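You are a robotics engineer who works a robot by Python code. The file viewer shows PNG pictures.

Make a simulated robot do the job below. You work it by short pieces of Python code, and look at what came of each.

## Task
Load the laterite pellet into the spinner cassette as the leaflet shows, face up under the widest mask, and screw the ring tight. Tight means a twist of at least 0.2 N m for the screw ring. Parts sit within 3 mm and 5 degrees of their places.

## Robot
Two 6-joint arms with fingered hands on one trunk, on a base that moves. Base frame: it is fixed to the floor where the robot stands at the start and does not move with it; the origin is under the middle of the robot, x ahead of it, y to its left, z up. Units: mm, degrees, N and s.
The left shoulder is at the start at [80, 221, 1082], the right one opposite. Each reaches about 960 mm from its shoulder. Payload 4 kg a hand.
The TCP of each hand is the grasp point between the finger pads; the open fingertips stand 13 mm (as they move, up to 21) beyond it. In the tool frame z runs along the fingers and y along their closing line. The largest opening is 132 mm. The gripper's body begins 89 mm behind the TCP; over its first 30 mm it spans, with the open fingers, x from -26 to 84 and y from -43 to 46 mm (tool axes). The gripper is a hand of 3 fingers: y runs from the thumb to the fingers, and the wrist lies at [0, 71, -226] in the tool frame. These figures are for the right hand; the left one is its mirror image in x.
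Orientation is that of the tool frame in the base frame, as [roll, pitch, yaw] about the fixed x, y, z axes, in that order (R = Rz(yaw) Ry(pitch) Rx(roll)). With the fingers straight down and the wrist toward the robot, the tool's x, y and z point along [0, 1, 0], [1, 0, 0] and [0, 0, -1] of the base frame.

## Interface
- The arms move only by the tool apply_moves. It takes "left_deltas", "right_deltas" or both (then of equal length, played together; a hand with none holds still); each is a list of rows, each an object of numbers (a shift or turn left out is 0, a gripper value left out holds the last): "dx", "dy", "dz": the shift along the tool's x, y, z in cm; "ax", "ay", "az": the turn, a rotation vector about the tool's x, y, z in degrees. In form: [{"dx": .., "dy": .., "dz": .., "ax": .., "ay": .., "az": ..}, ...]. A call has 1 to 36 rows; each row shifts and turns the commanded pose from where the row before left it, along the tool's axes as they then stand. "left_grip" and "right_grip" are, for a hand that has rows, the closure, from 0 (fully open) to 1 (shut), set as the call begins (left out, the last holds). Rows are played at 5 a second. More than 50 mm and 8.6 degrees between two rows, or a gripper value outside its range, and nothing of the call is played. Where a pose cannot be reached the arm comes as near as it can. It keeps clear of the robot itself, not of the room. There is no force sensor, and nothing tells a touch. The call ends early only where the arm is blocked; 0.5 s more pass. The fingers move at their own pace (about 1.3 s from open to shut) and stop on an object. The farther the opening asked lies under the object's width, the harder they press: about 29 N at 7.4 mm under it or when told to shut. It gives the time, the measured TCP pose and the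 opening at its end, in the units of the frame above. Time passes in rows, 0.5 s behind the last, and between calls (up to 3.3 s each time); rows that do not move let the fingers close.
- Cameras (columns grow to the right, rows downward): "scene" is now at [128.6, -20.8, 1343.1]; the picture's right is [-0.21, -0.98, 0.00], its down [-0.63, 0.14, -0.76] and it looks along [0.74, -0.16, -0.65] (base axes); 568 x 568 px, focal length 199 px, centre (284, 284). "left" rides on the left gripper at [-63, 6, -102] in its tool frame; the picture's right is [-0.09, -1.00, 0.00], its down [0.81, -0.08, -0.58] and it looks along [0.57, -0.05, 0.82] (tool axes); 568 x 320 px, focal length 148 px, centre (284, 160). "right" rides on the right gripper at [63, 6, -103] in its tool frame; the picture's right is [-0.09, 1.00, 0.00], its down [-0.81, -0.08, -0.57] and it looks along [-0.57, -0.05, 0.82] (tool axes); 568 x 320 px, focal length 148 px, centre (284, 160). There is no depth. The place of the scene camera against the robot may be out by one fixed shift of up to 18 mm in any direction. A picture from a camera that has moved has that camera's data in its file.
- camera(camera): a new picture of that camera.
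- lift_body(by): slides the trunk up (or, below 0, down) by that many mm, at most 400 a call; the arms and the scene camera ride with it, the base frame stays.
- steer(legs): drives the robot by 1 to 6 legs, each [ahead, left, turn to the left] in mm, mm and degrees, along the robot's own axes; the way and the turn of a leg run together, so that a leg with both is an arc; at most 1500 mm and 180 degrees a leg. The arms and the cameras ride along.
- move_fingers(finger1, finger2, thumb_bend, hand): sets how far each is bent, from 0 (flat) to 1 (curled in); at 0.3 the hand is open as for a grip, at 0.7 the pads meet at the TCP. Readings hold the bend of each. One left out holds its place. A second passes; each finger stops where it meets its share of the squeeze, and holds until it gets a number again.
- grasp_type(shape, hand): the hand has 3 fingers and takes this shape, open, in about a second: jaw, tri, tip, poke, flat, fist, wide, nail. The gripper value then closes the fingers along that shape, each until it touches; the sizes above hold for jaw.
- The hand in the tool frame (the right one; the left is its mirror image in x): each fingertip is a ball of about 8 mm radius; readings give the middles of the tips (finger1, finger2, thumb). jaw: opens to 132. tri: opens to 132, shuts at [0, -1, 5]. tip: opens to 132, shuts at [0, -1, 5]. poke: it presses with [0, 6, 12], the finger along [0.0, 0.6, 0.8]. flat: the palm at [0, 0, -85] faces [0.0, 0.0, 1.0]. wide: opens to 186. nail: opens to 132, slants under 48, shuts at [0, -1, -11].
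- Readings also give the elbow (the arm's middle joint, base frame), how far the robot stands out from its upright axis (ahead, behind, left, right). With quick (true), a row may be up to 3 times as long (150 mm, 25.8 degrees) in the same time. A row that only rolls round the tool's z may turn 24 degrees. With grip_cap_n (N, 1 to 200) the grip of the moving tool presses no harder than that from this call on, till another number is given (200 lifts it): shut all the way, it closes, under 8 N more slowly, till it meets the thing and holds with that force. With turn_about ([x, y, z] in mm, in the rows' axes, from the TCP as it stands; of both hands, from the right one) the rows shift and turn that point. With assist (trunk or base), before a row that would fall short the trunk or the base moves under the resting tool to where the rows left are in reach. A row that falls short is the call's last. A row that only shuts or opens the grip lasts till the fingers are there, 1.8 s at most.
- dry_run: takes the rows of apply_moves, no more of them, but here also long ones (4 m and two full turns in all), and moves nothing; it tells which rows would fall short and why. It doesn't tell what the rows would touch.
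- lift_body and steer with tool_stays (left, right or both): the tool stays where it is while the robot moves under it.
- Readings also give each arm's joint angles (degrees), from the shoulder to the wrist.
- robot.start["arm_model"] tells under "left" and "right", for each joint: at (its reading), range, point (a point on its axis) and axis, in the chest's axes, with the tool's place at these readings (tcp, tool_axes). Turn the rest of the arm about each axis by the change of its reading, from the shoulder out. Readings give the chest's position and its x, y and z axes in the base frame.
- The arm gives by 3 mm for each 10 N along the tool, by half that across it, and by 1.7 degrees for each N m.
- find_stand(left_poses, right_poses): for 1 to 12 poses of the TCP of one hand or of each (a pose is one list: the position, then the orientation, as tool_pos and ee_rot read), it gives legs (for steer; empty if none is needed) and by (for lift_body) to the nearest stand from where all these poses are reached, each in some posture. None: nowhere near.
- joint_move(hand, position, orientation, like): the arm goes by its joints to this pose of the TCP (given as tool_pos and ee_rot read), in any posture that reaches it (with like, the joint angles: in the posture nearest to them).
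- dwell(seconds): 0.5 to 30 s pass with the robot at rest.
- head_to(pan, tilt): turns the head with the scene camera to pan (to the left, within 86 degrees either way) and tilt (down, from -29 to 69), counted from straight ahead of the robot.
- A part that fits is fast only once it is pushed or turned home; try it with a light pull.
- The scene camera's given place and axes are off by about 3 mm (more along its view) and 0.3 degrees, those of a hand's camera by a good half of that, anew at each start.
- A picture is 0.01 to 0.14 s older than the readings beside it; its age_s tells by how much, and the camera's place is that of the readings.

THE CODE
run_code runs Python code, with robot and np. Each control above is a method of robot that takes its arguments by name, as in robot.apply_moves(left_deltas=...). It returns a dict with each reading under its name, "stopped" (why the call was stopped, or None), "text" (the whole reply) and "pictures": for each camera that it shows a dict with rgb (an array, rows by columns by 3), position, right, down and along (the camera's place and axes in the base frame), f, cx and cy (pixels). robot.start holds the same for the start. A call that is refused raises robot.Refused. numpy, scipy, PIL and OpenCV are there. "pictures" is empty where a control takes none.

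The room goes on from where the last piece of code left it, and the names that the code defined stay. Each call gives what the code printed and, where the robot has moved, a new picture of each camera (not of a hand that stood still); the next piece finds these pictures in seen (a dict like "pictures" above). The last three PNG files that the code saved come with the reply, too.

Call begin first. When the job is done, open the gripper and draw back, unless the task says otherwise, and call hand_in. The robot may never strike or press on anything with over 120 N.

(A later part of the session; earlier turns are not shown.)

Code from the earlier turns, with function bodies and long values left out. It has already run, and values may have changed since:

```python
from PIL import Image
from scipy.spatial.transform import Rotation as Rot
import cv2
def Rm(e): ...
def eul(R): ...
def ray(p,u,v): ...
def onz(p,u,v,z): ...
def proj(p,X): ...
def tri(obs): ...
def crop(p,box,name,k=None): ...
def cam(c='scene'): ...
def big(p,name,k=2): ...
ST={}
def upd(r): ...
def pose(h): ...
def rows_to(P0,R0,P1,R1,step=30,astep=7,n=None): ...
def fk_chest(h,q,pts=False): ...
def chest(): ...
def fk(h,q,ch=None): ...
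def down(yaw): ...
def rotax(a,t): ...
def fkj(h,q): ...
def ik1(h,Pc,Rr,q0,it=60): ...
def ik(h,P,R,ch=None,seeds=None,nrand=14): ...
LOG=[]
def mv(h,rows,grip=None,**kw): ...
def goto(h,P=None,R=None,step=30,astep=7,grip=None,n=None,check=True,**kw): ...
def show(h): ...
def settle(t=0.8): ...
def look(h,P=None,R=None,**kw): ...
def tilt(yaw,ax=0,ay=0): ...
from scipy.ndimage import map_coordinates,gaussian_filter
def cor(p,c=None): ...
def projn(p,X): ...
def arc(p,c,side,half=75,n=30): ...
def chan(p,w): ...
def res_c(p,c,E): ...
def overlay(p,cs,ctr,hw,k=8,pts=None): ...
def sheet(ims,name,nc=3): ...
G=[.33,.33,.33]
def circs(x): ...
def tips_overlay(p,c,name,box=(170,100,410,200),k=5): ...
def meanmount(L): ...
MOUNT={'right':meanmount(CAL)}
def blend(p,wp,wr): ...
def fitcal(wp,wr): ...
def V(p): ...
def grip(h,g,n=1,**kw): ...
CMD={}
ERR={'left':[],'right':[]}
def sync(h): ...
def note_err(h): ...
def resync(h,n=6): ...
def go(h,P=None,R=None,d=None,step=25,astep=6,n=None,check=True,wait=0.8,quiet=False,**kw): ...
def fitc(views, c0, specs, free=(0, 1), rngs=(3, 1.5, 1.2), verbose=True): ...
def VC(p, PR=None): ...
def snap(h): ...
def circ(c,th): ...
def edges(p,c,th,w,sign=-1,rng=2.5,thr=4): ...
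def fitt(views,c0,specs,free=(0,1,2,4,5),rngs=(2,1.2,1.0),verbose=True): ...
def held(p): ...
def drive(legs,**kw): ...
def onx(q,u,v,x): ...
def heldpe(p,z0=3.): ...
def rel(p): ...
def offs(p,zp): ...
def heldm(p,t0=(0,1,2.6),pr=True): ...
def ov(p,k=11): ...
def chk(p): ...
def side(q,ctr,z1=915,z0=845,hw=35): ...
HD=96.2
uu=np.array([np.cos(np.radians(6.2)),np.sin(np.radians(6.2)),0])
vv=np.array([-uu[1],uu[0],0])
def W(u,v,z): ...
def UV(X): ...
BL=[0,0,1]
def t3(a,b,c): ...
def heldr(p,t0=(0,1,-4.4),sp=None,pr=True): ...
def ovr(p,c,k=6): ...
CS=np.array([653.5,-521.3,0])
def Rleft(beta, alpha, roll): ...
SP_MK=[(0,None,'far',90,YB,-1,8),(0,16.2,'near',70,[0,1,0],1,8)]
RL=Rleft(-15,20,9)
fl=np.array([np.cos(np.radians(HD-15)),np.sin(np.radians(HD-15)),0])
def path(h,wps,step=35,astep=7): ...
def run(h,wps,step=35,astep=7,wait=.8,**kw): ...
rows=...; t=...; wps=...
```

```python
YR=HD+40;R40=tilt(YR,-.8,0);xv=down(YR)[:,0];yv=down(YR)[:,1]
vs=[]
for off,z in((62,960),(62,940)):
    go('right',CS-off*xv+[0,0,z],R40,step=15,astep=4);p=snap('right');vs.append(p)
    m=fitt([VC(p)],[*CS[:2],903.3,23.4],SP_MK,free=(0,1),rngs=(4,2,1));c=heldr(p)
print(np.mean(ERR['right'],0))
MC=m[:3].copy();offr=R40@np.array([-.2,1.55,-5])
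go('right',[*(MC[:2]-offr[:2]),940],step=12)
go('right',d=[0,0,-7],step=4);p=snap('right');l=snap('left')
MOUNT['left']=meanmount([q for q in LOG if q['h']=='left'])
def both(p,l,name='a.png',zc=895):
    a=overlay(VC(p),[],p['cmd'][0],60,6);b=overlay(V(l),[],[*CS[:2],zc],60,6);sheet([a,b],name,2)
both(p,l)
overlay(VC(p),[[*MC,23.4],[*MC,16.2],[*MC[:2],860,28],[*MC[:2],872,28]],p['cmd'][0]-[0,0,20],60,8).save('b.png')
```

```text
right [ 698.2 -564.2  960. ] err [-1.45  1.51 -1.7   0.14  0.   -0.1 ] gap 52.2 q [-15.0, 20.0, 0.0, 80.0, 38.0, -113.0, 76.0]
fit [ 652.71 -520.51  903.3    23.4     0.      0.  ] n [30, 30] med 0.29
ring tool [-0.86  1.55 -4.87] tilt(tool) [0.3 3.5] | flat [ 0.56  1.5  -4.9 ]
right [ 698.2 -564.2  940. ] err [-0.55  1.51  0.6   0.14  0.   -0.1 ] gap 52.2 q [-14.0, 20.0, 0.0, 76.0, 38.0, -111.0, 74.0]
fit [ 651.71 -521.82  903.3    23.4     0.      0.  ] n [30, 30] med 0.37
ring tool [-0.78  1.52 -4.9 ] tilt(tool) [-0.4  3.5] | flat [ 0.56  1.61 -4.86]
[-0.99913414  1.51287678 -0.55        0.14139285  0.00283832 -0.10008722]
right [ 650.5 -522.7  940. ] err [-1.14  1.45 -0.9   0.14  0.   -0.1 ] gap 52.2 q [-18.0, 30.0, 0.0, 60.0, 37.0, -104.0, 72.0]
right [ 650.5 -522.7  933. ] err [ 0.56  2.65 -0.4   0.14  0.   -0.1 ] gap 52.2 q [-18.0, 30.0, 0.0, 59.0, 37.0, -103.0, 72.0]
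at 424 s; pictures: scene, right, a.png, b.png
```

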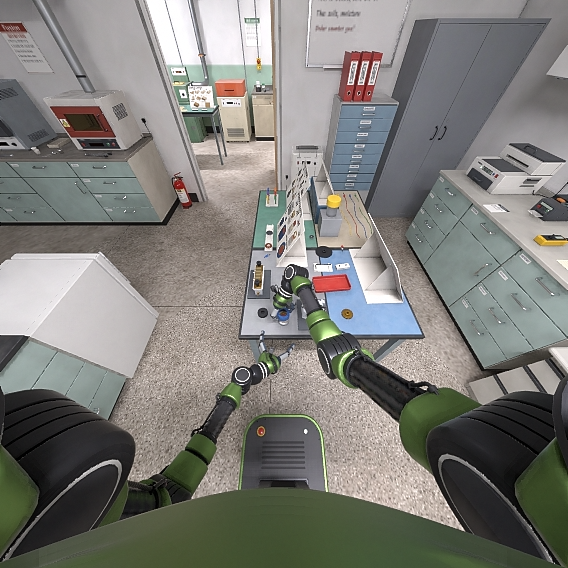

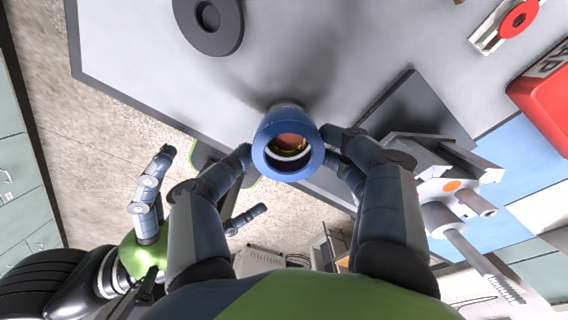

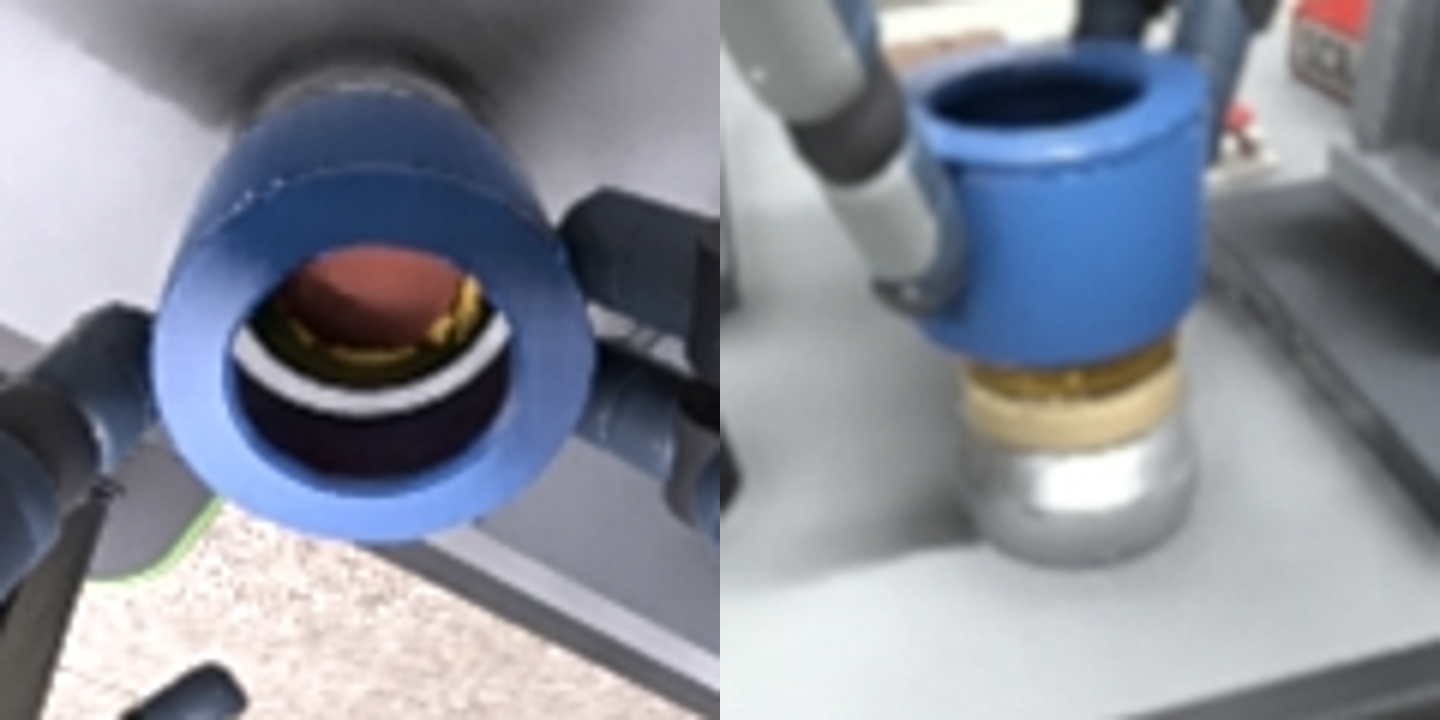

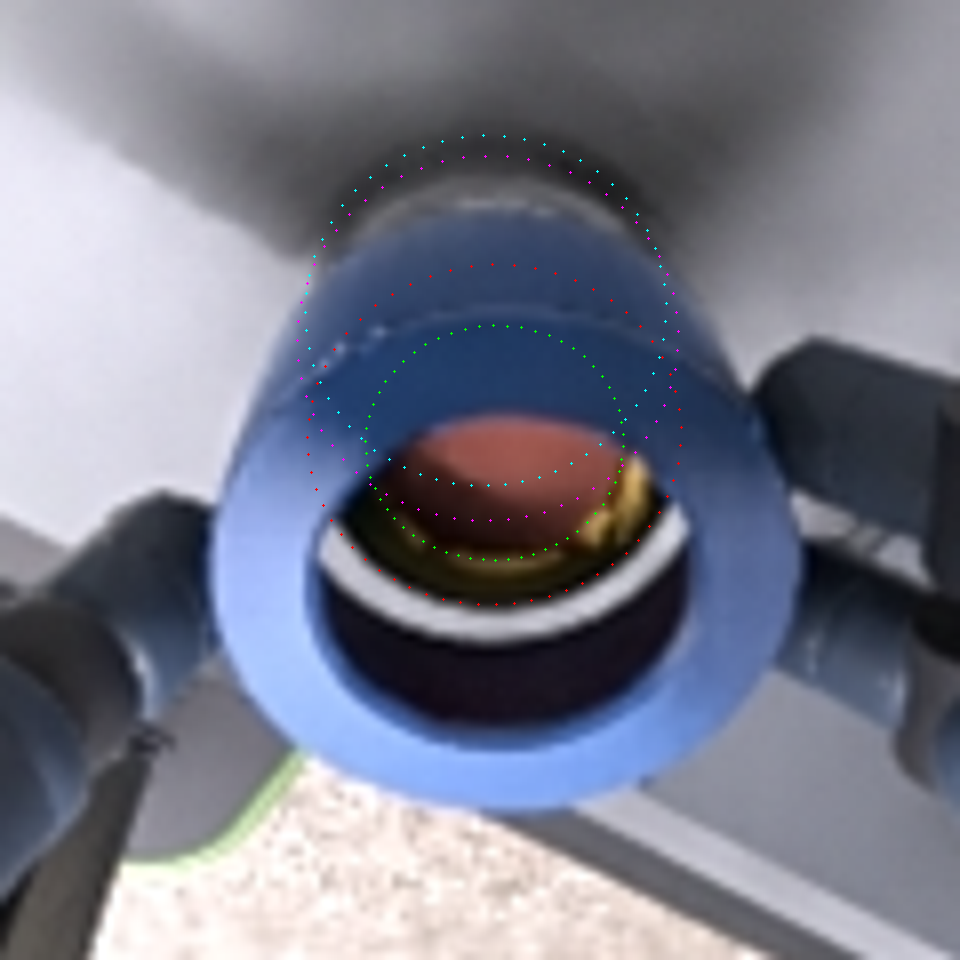

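```python
def gapfit(p,H=31):
    P,R=p['cmd'];v=VC(p);rc=P+offr
    m=fitt([v],[*MC[:2],903.8,23.3],[(0,None,'far',50,G,1,10)],free=(0,1),rngs=(2,1.2,1),verbose=False)
    b=fitt([v],[rc[0],rc[1],rc[2]-H,26.3],[(0,None,'far',48,G,-1,10)],free=(0,1),rngs=(2.5,1.2,1),verbose=False)
    print('mask in tool',(R.T@(m[:3]-P))[:2].round(2),'bore in tool',(R.T@(b[:3]-P))[:2].round(2),'nominal',(R.T@offr).round(2));return m,b
gapfit(p)
ims=[]
for z in(928,922,916):
    go('right',[*CMD['right'][0][:2],z],step=2);p=snap('right');l=snap('left');heldr(p)
    if z==928:gapfit(p)
    ims+=[overlay(VC(p),[],p['cmd'][0],55,5),overlay(V(l),[],[*CS[:2],890],46,6).resize((550,550))]
sheet(ims[0::2]+ims[1::2],'a.png',3)
```

```text
mask in tool [-1.02  1.66] bore in tool [-0.56  1.1 ] nominal [-0.2   1.55 -5.  ]
right [ 650.5 -522.7  928. ] err [-1.14  2.15 -1.8   0.14  0.   -0.1 ] gap 52.2 q [-18.0, 30.0, 0.0, 58.0, 37.0, -102.0, 71.0]
ring tool [ 0.09  1.32 -5.38] tilt(tool) [-2.   2.1] | flat [ 0.63  1.72 -5.06]
mask in tool [-0.57  2.13] bore in tool [-1.06  1.44] nominal [-0.2   1.55 -5.  ]
right [ 650.5 -522.7  922. ] err [-0.94  1.25  0.    0.14  0.   -0.1 ] gap 52.2 q [-18.0, 30.0, 0.0, 57.0, 37.0, -102.0, 70.0]
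ring tool [ 0.18  1.25 -5.91] tilt(tool) [0.3 2.8] | flat [ 0.57  1.62 -4.96]
right [ 650.5 -522.7  916. ] err [-0.34  1.05 -0.7   0.14  0.   -0.1 ] gap 52.2 q [-18.0, 31.0, 0.0, 55.0, 36.0, -101.0, 70.0]
ring tool [ 0.63  1.58 -5.4 ] tilt(tool) [-0.   1.2] | flat [ 1.18  1.58 -5.52]
at 429 s; pictures: scene, right, a.png
```

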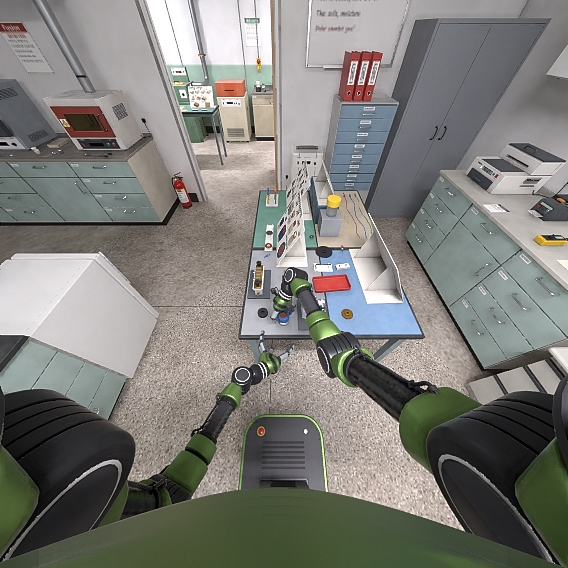

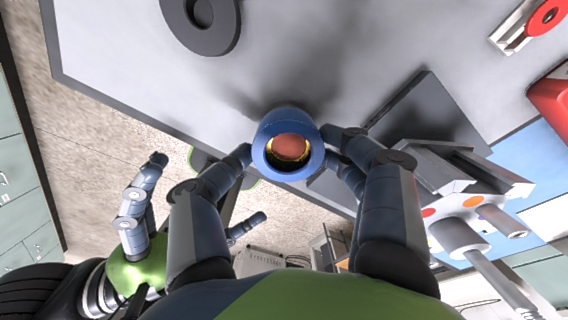

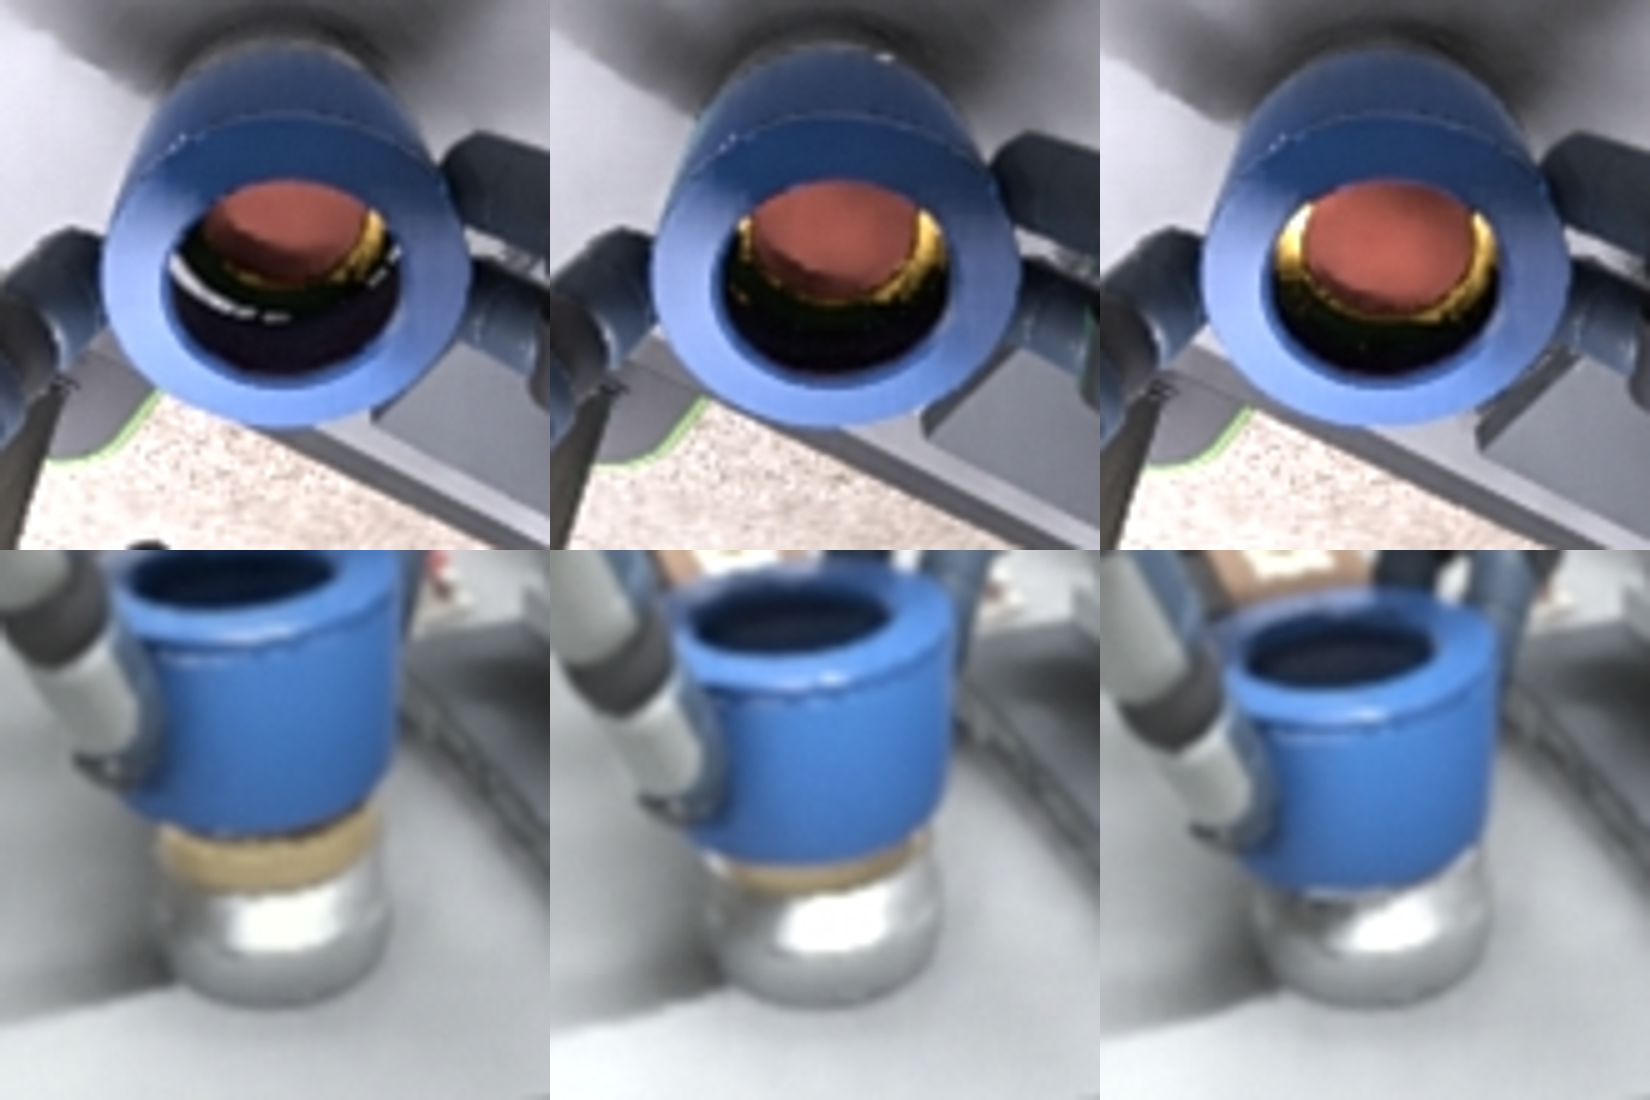

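```python
BR=[-1,0,1]
def ringL(l,c0,free=(0,1,2),H=30.5):
    return fitt([VC(l)],c0,[(-H,None,'near',50,BR,-1,6),(0,19.8,'all',0,BL,1,5)],free=free,rngs=(3,1.5,1),verbose=False)
cl=ringL(l,[*CS[:2],921,30]);cl=ringL(l,cl);print(cl.round(2))
ims=[overlay(VC(l),[cl,[*cl[:3],19.8],[*cl[:6],-30.5]],[*CS[:2],890],46,6)]
for z in(913.5,911.5,909.5,907.5):
    go('right',[*CMD['right'][0][:2],z],step=2,quiet=True);p=snap('right');l=snap('left');heldr(p)
    cl=ringL(l,cl-[0,0,1,0,0,0],free=(2,));print(z,'ring top by left cam',cl[2].round(2),'diff',(cl[2]-z).round(2),ringL(l,cl)[:3].round(2),'err',ERR['right'][-1].round(1))
ims.append(overlay(VC(l),[cl,[*cl[:3],19.8],[*cl[:6],-30.5]],[*CS[:2],890],46,6));ims.append(overlay(VC(p),[],p['cmd'][0],46,6))
sheet(ims,'a.png',3)
```

```text
[ 645.62 -520.32  921.59   30.      0.      0.  ]
ring tool [ 1.11  1.81 -5.78] tilt(tool) [0.7 0.8] | flat [ 1.4   1.66 -5.79]
913.5 ring top by left cam 918.42 diff 4.92 [ 645.88 -520.4   918.52] err [-1.1  1.9 -0.3  0.1  0.  -0.1]
ring tool [ 0.73  0.2  -6.16] tilt(tool) [-3.3  0.8] | flat [ 0.97  1.39 -5.9 ]
911.5 ring top by left cam 917.28 diff 5.78 [ 646.17 -519.85  916.97] err [-0.2  2.  -0.3  0.1 -0.1 -0.1]
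ring tool [ 0.08  0.09 -6.31] tilt(tool) [-2.5  2. ] | flat [ 1.35  0.62 -7.26]
909.5 ring top by left cam 915.34 diff 5.84 [ 647.76 -519.42  913.8 ] err [-0.8  1.9 -0.5  0.  -0.  -0.1]
ring tool [-0.93  0.4  -6.27] tilt(tool) [-1.7  4. ] | flat [-0.99  0.5  -5.87]
907.5 ring top by left cam 912.64 diff 5.14 [ 646.06 -516.71  910.12] err [-1.3  1.2 -0.5  0.  -0.  -0.1]
at 435 s; pictures: scene, right, a.png
```

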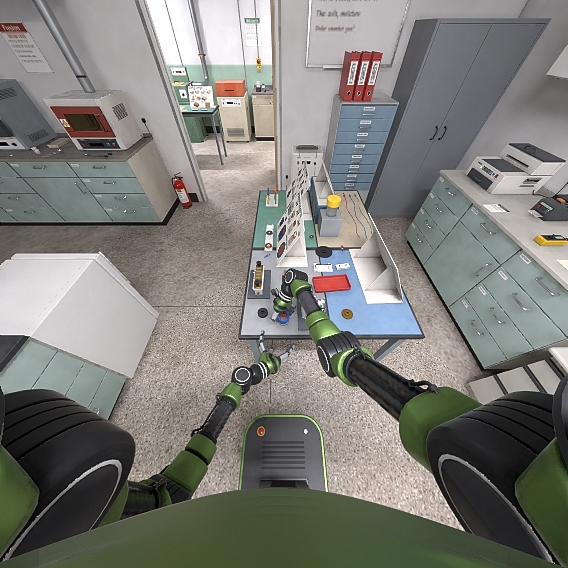

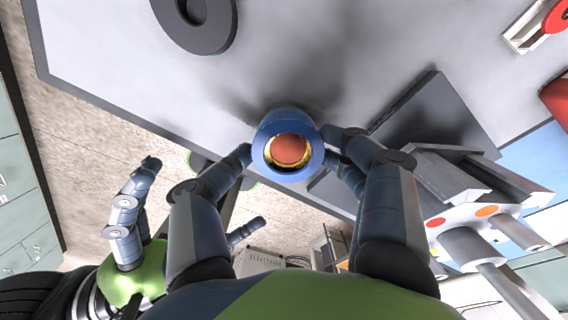

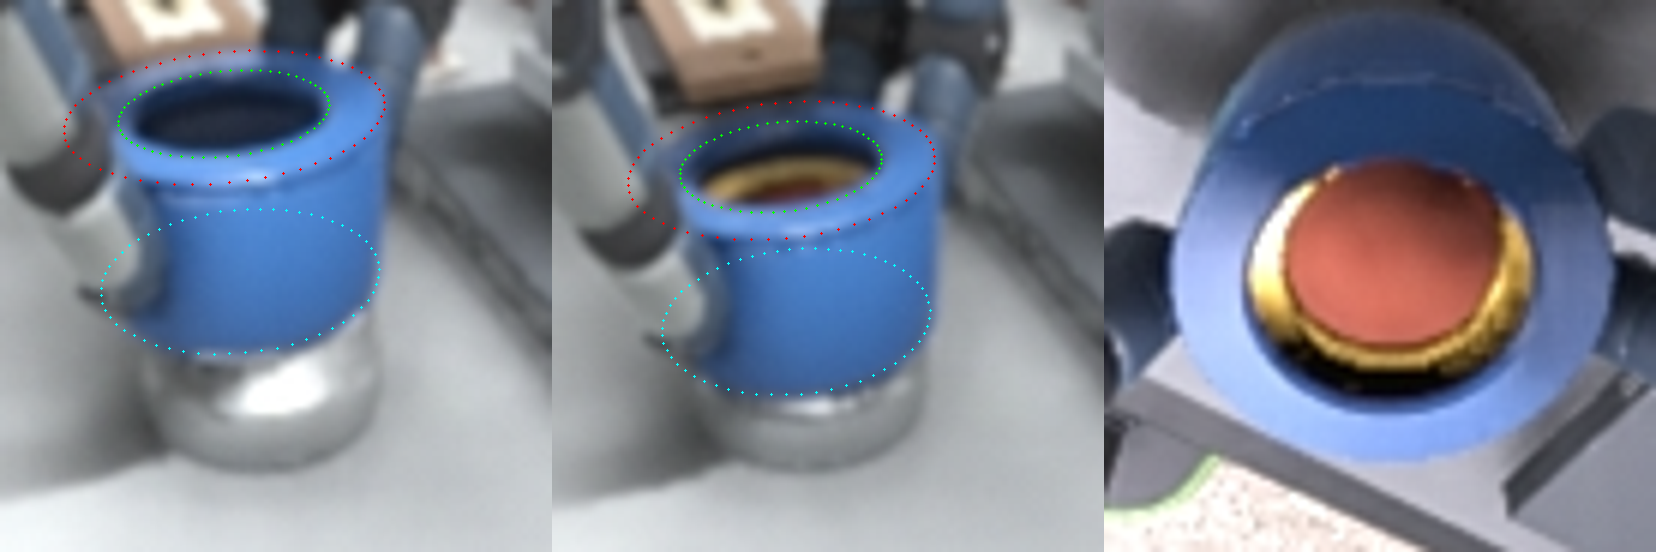

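```python
CL0=np.array([646.,-520.,912.,30,0,0])
def ringz(l):
    global CL0
    CL0=fitt([VC(l)],CL0,[(-30.5,None,'near',35,BR,-1,6)],free=(2,),rngs=(3,1.5,1),verbose=False);return CL0[2]
for q in [q for q in LOG if q['h']=='left'][-1:]:print(ringz(q))
for z in(906,904.5,903):
    go('right',[*CMD['right'][0][:2],z],step=2,quiet=True);p=snap('right');l=snap('left');heldr(p)
    zz=ringz(l);print(z,'ring top by left cam',zz.round(2),'diff',(zz-z).round(2),'err',ERR['right'][-1].round(1))
    if zz-z>7.2:break
both(p,l)
```

```text
912.2053896963691
ring tool [ 0.31  1.58 -9.08] tilt(tool) [3.2 7.1] | flat [ 0.16  0.8  -7.4 ]
906 ring top by left cam 911.37 diff 5.37 err [-0.4  1.  -1.   0.1  0.1 -0.1]
ring tool [-1.71  1.3  -8.02] tilt(tool) [2.3 8.9] | flat [-0.04  0.71 -7.57]
904.5 ring top by left cam 911.35 diff 6.85 err [-0.5  1.   0.2  0.1  0.  -0.1]
ring tool [-1.21  0.51 -8.5 ] tilt(tool) [0.6 7.9] | flat [-0.25  0.21 -7.98]
903 ring top by left cam 911.45 diff 8.45 err [-0.5  2.4  2.   0.1  0.1 -0.1]
at 439 s; pictures: scene, a.png
```

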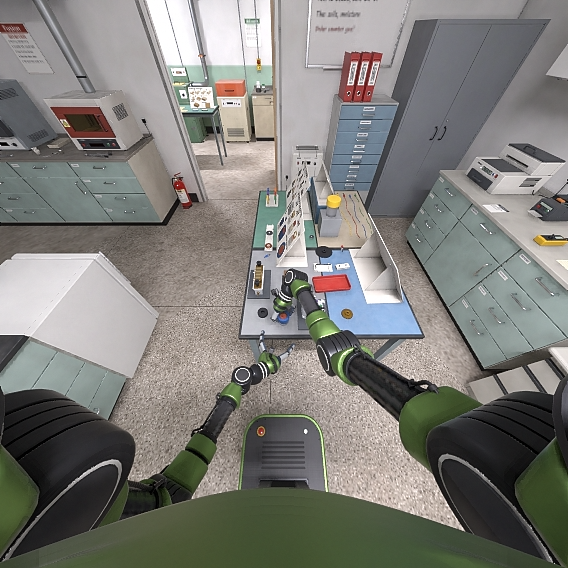

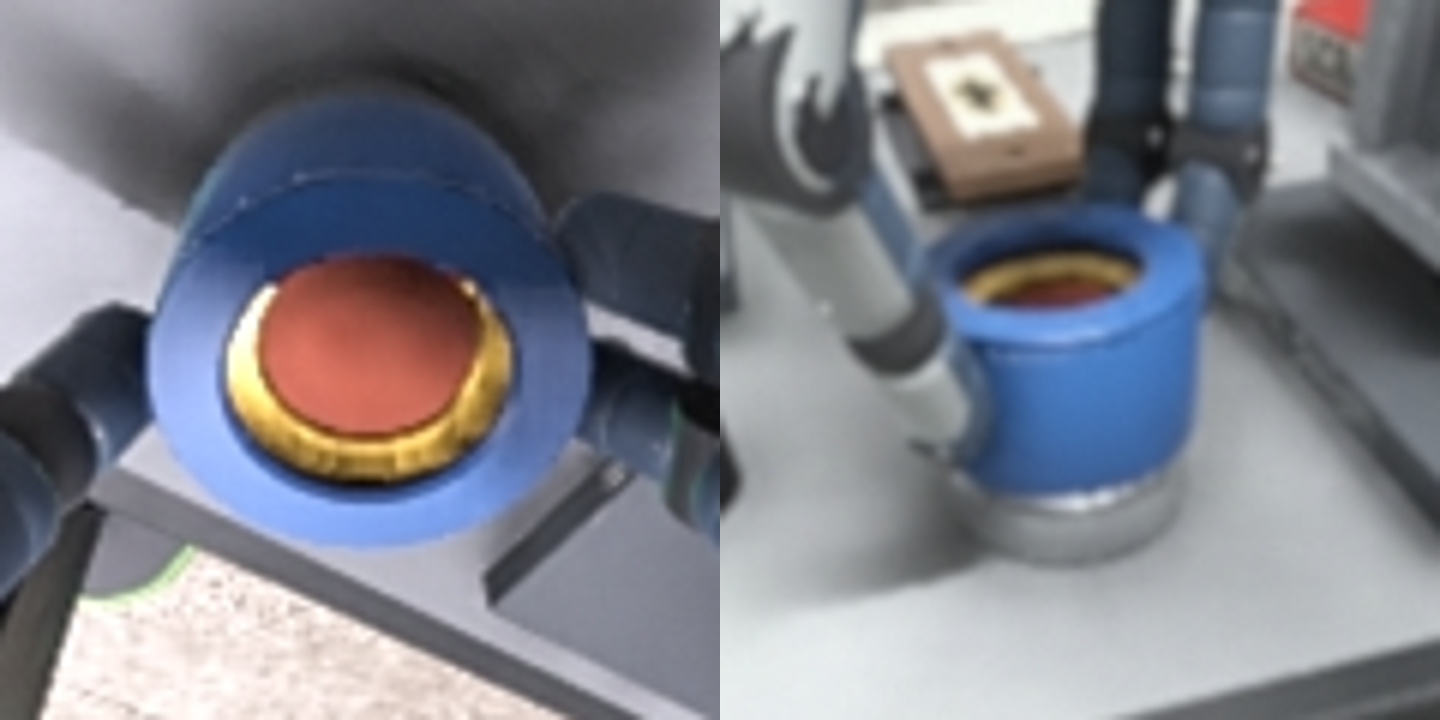

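```python
def yawof(R): return np.degrees(np.arctan2(R[1,0],R[0,0]))
def turn(dpsi,dz=0,ax_t=(-.2,1.2,0),dstep=4,wait=.8,**kw):
    P,R=CMD['right'];A=P+R@np.array(ax_t);n=int(np.ceil(abs(dpsi)/dstep));wps=[]
    for i in range(1,n+1):
        Q=Rot.from_euler('z',dpsi*i/n,degrees=True).as_matrix();wps.append((A+Q@(P-A)+[0,0,dz*i/n],Q@R))
    run('right',wps,step=50,astep=8.4,wait=wait,**kw)
def topview(p,z,ctr=None,hw=22,res=.1):
    v=VC(p);ctr=ctr if ctr is not None else (p['cmd'][0]+p['cmd'][1]@[-.2,1.2,0])
    a,b=np.meshgrid(np.arange(-hw,hw,res),np.arange(hw,-hw,-res));X=np.r_[ctr[:2],z]+a[...,None]*uu+b[...,None]*vv
    U=projn(v,X)-.5;return cv2.remap(v['rgb'],U[...,0].astype('f4'),U[...,1].astype('f4'),cv2.INTER_CUBIC)
def tex(p,z=900):
    t=topview(p,z).astype(float);g=t[...,0];g=(gaussian_filter(g,8)/(gaussian_filter(g,40)+1)-1)*2500+128
    return Image.fromarray(np.hstack([t.astype('u1'),np.clip(np.stack([g]*3,-1),0,255).astype('u1')]))
T0=[p];ims=[tex(p)]
for i in range(3):
    turn(-28,-.3);p=snap('right');l=snap('left');T0.append(p);ims.append(tex(p))
    print('yaw',round(yawof(CMD['right'][1])-HD,1),'ring',ringz(l).round(2),'gap',ST['right_finger_gap'])
sheet(ims,'b.png',2);both(p,l)
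```

```text
right [ 650.3 -522.2  902.7] err [-1.02  1.5   2.   -0.09 -0.03  0.2 ] q [-17.0, 25.0, 0.0, 63.0, 39.0, -85.0, 92.0]
yaw 12.0 ring 911.5 gap 52.5
right [ 650.4 -521.6  902.4] err [-1.67  1.92  2.7   0.23  0.16  0.2 ] q [-18.0, 19.0, 0.0, 71.0, 34.0, -70.0, 118.0]
yaw -16.0 ring 911.42 gap 52.5
right [ 650.7 -521.1  902.1] err [-1.39  2.02  1.7  -0.1   0.2   0.1 ] q [-21.0, 16.0, 0.0, 76.0, 19.0, -57.0, 150.0]
yaw -44.0 ring 911.48 gap 52.5
at 447 s; pictures: scene, right, b.png, a.png
```

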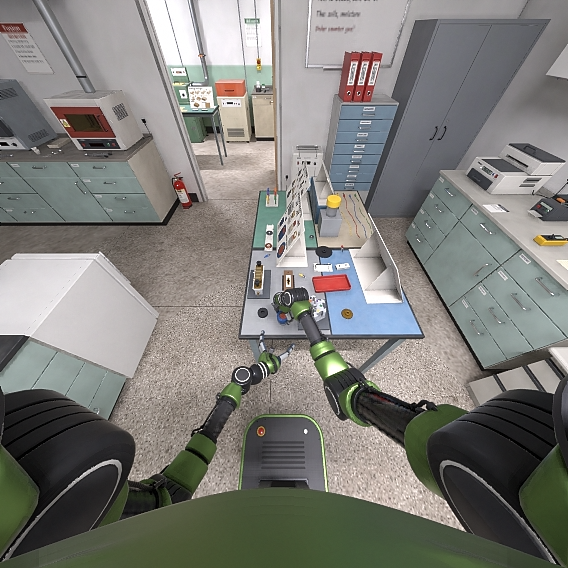

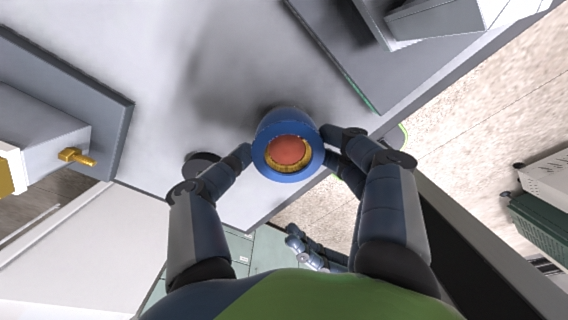

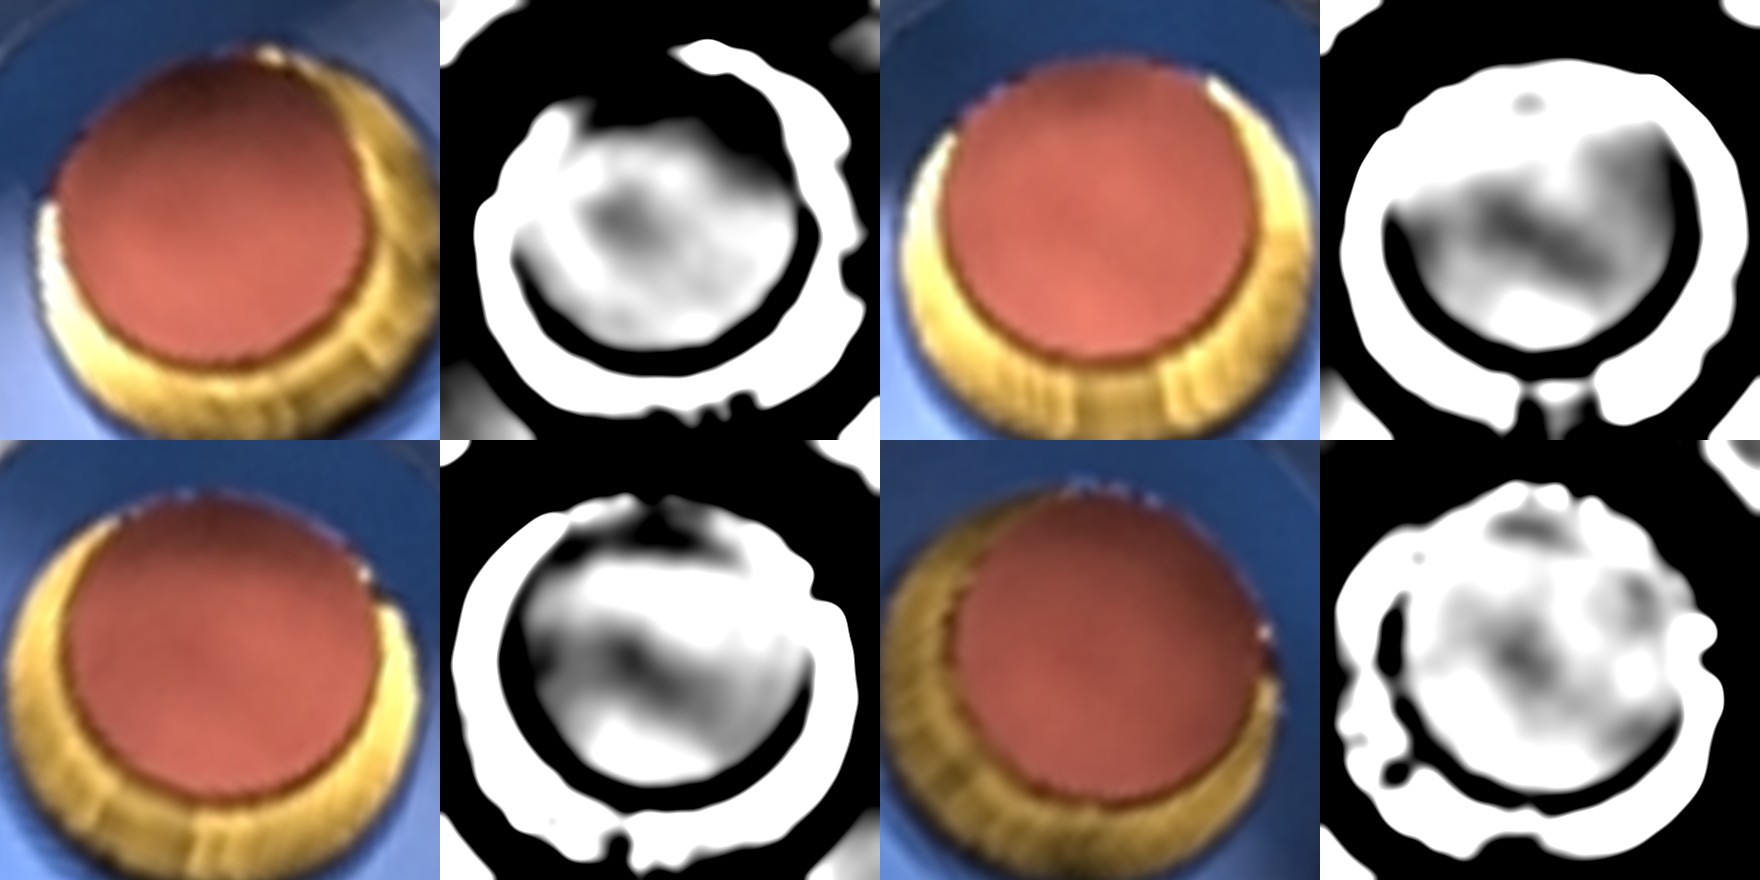

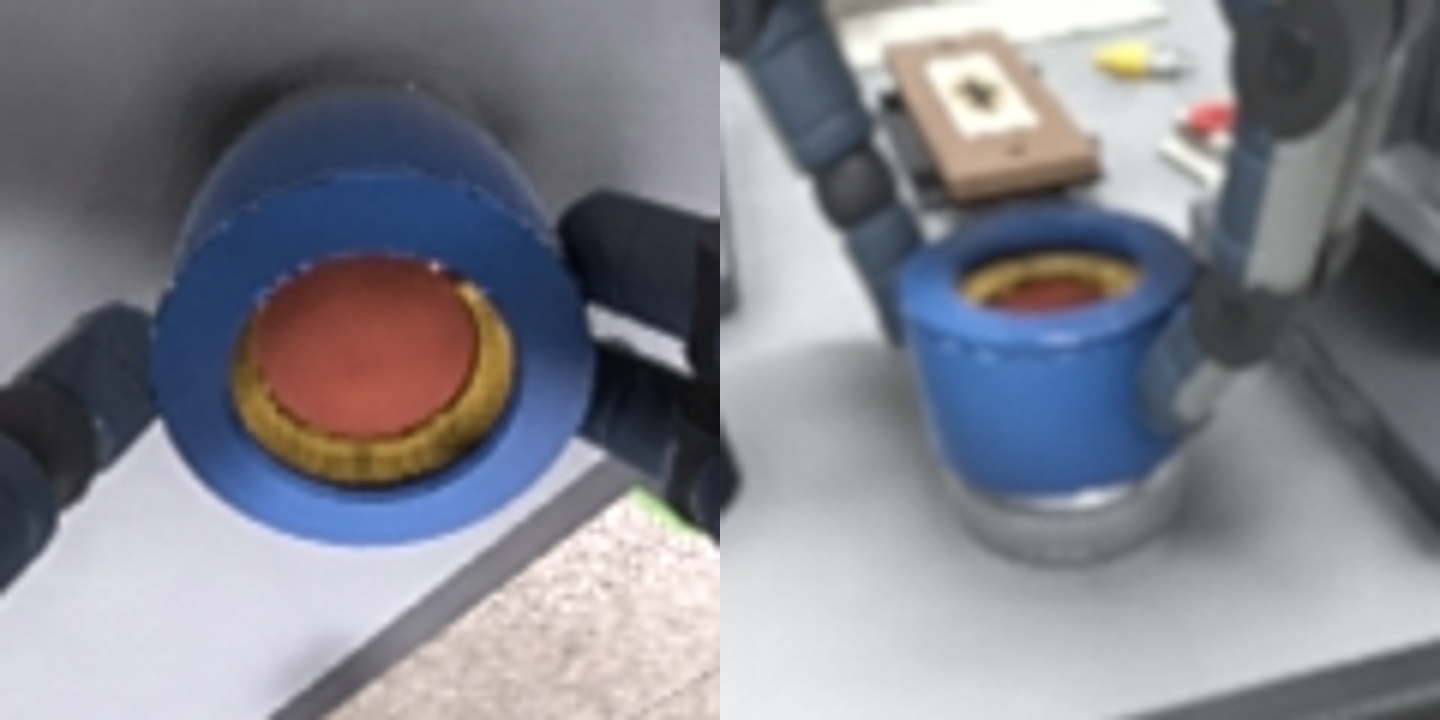

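```python
def yawrel(): return (yawof(CMD['right'][1])-HD+180)%360-180
TOT=84
def setz(z,**kw): go('right',[*CMD['right'][0][:2],z],step=2,quiet=True,check=False,**kw)
def release(zfree):
    setz(zfree,wait=0);grip('right',.43,3)
def regrip(cap,y0=50):
    turn(y0-yawrel(),dstep=8,wait=.5)
    grip('right',1,1,grip_cap_n=cap);grip('right',1,4)
release(905);l=snap('left');print('released',ringz(l).round(2))
regrip(10);p=snap('right');heldr(p);print(ST['right_finger_gap'])
setz(902.5);l=snap('left');print('pressed',ringz(l).round(2));ims=[tex(p)]
for i in range(3):
    turn(-32.5,-.2);TOT+=32.5;p=snap('right');l=snap('left');ims.append(tex(p))
    print('tot',TOT,'ring',ringz(l).round(2),'gap',ST['right_finger_gap'])
sheet(ims,'b.png',2);both(p,l)
```

```text
released 911.54
right [ 650.7 -522.9  905. ] err [-1.58  1.5   0.4   0.11  0.17 -0.  ] q [-18.0, 34.0, 0.0, 49.0, 34.0, -103.0, 60.0]
ring tool [-2.21  0.37 -6.21] tilt(tool) [-3.   8.7] | flat [ 0.45  0.7  -6.9 ]
51.9
pressed 911.49
right [ 650.3 -522.3  902.3] err [-2.14  1.42  2.4   0.31  0.03  0.3 ] q [-17.0, 26.0, 0.0, 61.0, 39.0, -88.0, 87.0]
tot 116.5 ring 911.94 gap 52.2
right [ 650.4 -521.6  902.1] err [-1.46  2.94  2.7   0.11  0.08  0.2 ] q [-18.0, 20.0, 0.0, 71.0, 34.0, -70.0, 117.0]
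tot 149.0 ring 912.39 gap 52.2
right [ 650.7 -521.1  901.9] err [-1.75  1.58  2.5   0.02 -0.28  0.2 ] q [-22.0, 16.0, 0.0, 77.0, 16.0, -56.0, 154.0]
tot 181.5 ring 911.85 gap 51.5
at 465 s; pictures: scene, right, b.png, a.png
```

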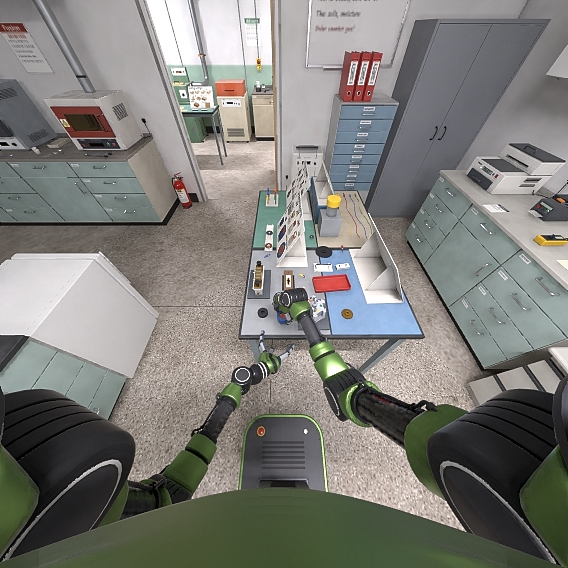

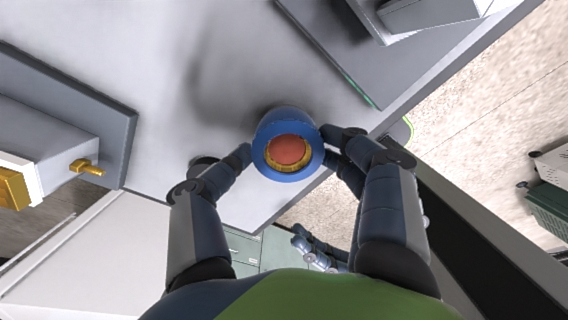

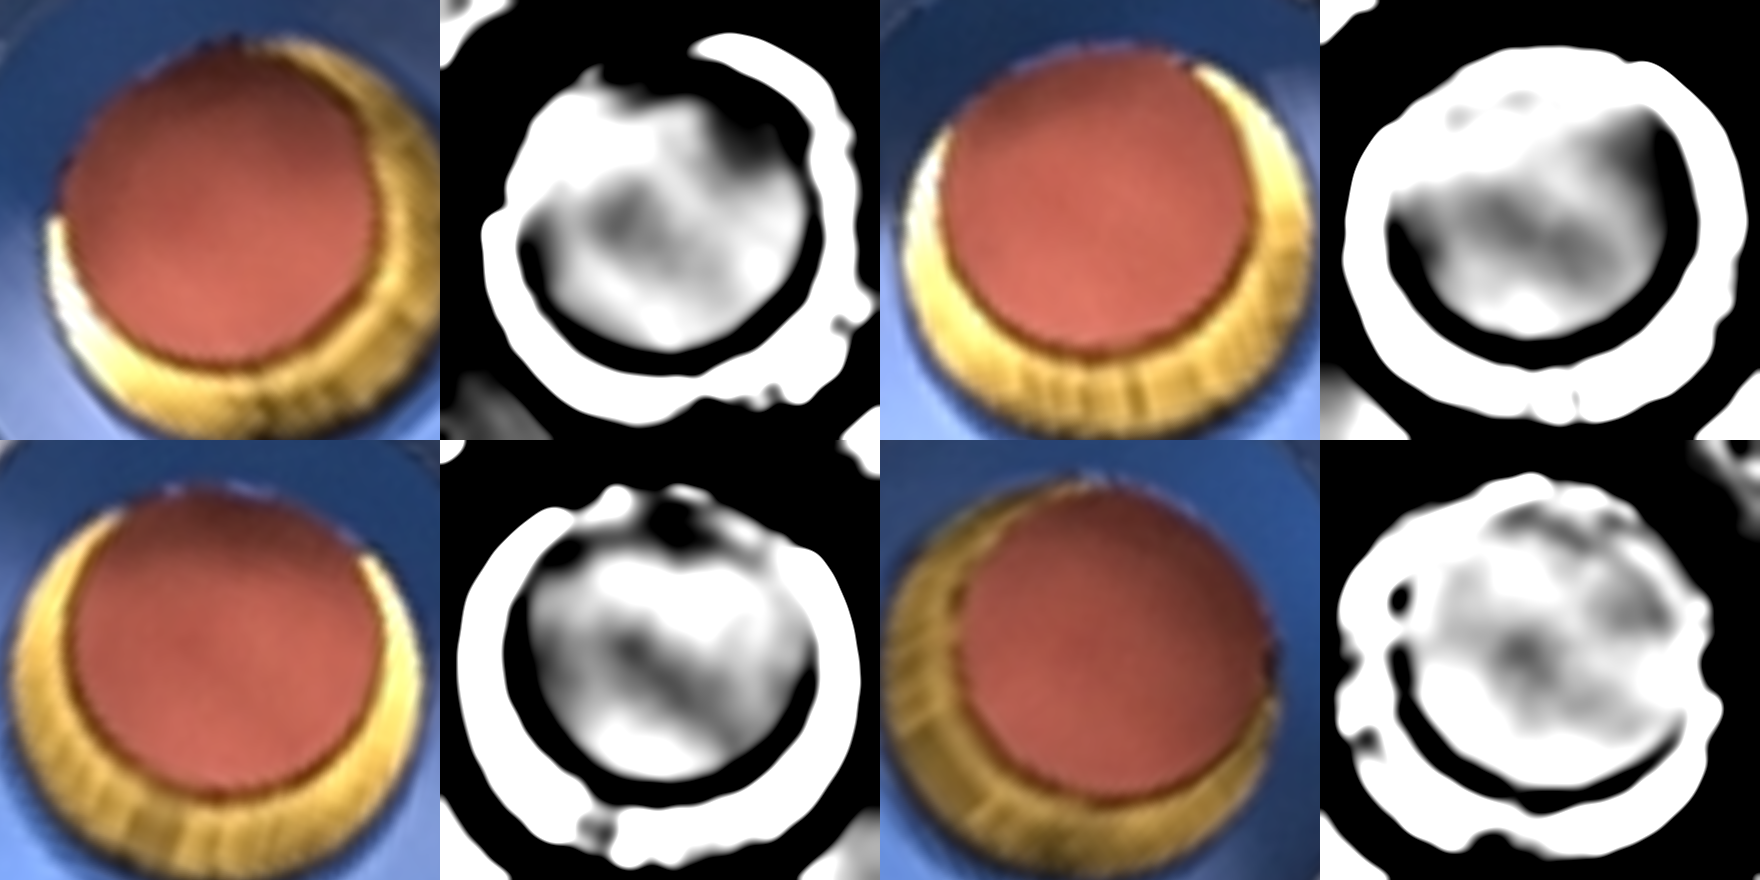

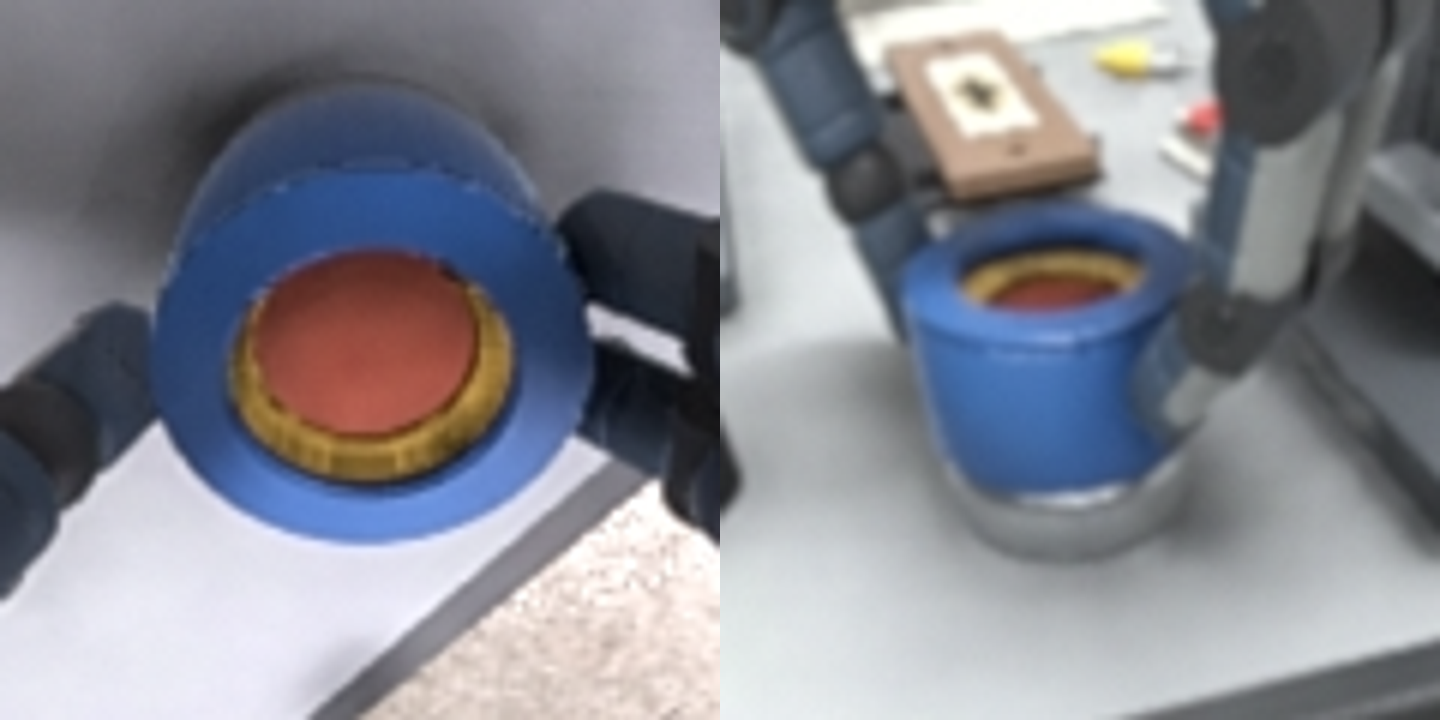

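```python
BS=np.array([646.,-520.,860.,28,0,0])
def ringh(l):
    global BS
    v=VC(l)
    BS=fitt([v],BS,[(0,None,'near',55,G,1,2)],free=(0,1),rngs=(3,1.5,1),verbose=False)
    c=fitt([v],[BS[0],BS[1],CL0[2]-30.5,30],[(0,None,'near',30,BR,-1,6)],free=(2,),rngs=(3,1.5,1),verbose=False)
    CL0[2]=c[2]+30.5
    return np.r_[BS[:2],c[2]].round(2)
for q in [q for q in LOG if q['h']=='left'][-11:]:print(ringh(q))
def stroke(z0,cap=10,press=2.5,parts=3,dz=-.2,span=97.5):
    global TOT
    release(z0);regrip(cap);setz(z0-press)
    for i in range(parts):
        turn(-span/parts,dz);TOT+=span/parts;p=snap('right');l=snap('left')
        print('tot',TOT,'base xy, ring bottom',ringh(l),'gap',ST['right_finger_gap'])
    return p,l
p,l=stroke(905);i1=tex(p)
p,l=stroke(905);sheet([i1,tex(p)],'b.png',2);both(p,l)
```

```text
[ 646.68 -519.55  880.55]
[ 646.78 -519.36  880.39]
[ 646.68 -519.38  880.49]
[ 646.22 -519.04  880.42]
[ 646.39 -518.92  880.23]
[ 646.82 -519.21  880.47]
[ 646.76 -519.12  880.45]
[ 645.07 -519.23  880.56]
[ 645.98 -517.8   880.03]
[ 646.3  -516.91  879.89]
[ 647.25 -517.91  879.97]
right [ 650.7 -522.9  905. ] err [-1.08  2.6   0.2   0.03 -0.14 -0.1 ] q [-18.0, 34.0, 0.0, 49.0, 33.0, -103.0, 60.0]
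right [ 650.3 -522.3  902.3] err [-1.94  1.52  2.    0.08 -0.18  0.3 ] q [-17.0, 26.0, 0.0, 61.0, 39.0, -88.0, 87.0]
tot 214.0 base xy, ring bottom [ 646.61 -517.64  879.65] gap 53.6
right [ 650.4 -521.6  902.1] err [-0.36  2.94  1.   -0.24 -0.27  0.3 ] q [-18.0, 20.0, 0.0, 70.0, 34.0, -70.0, 117.0]
tot 246.5 base xy, ring bottom [ 647.48 -517.29  879.56] gap 53.6
right [ 650.7 -521.1  901.9] err [-0.25  2.58  1.4  -0.07 -0.08 -0.  ] q [-22.0, 16.0, 0.0, 77.0, 16.0, -56.0, 154.0]
tot 279.0 base xy, ring bottom [ 648.32 -518.4   879.7 ] gap 53.2
right [ 650.7 -522.9  905. ] err [-1.58  2.7   1.3  -0.06 -0.08 -0.  ] q [-18.0, 34.0, 0.0, 48.0, 33.0, -103.0, 59.0]
right [ 650.3 -522.3  902.3] err [-1.04  1.42  2.    0.04 -0.09 -0.  ] q [-17.0, 26.0, 0.0, 61.0, 39.0, -88.0, 88.0]
tot 311.5 base xy, ring bottom [ 646.63 -519.15  879.52] gap 52.0
right [ 650.4 -521.6  902.1] err [-2.16  1.64  3.1  -0.1   0.02 -0.1 ] q [-18.0, 20.0, 0.0, 71.0, 34.0, -70.0, 117.0]
tot 344.0 base xy, ring bottom [ 646.41 -519.22  879.41] gap 52.0
right [ 650.7 -521.1  901.9] err [-2.95  1.68  4.    0.08 -0.07  0.2 ] q [-22.0, 15.0, 0.0, 77.0, 16.0, -56.0, 154.0]
tot 376.5 base xy, ring bottom [ 646.5  -519.93  879.33] gap 51.6
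at 505 s; pictures: scene, b.png, a.png
```

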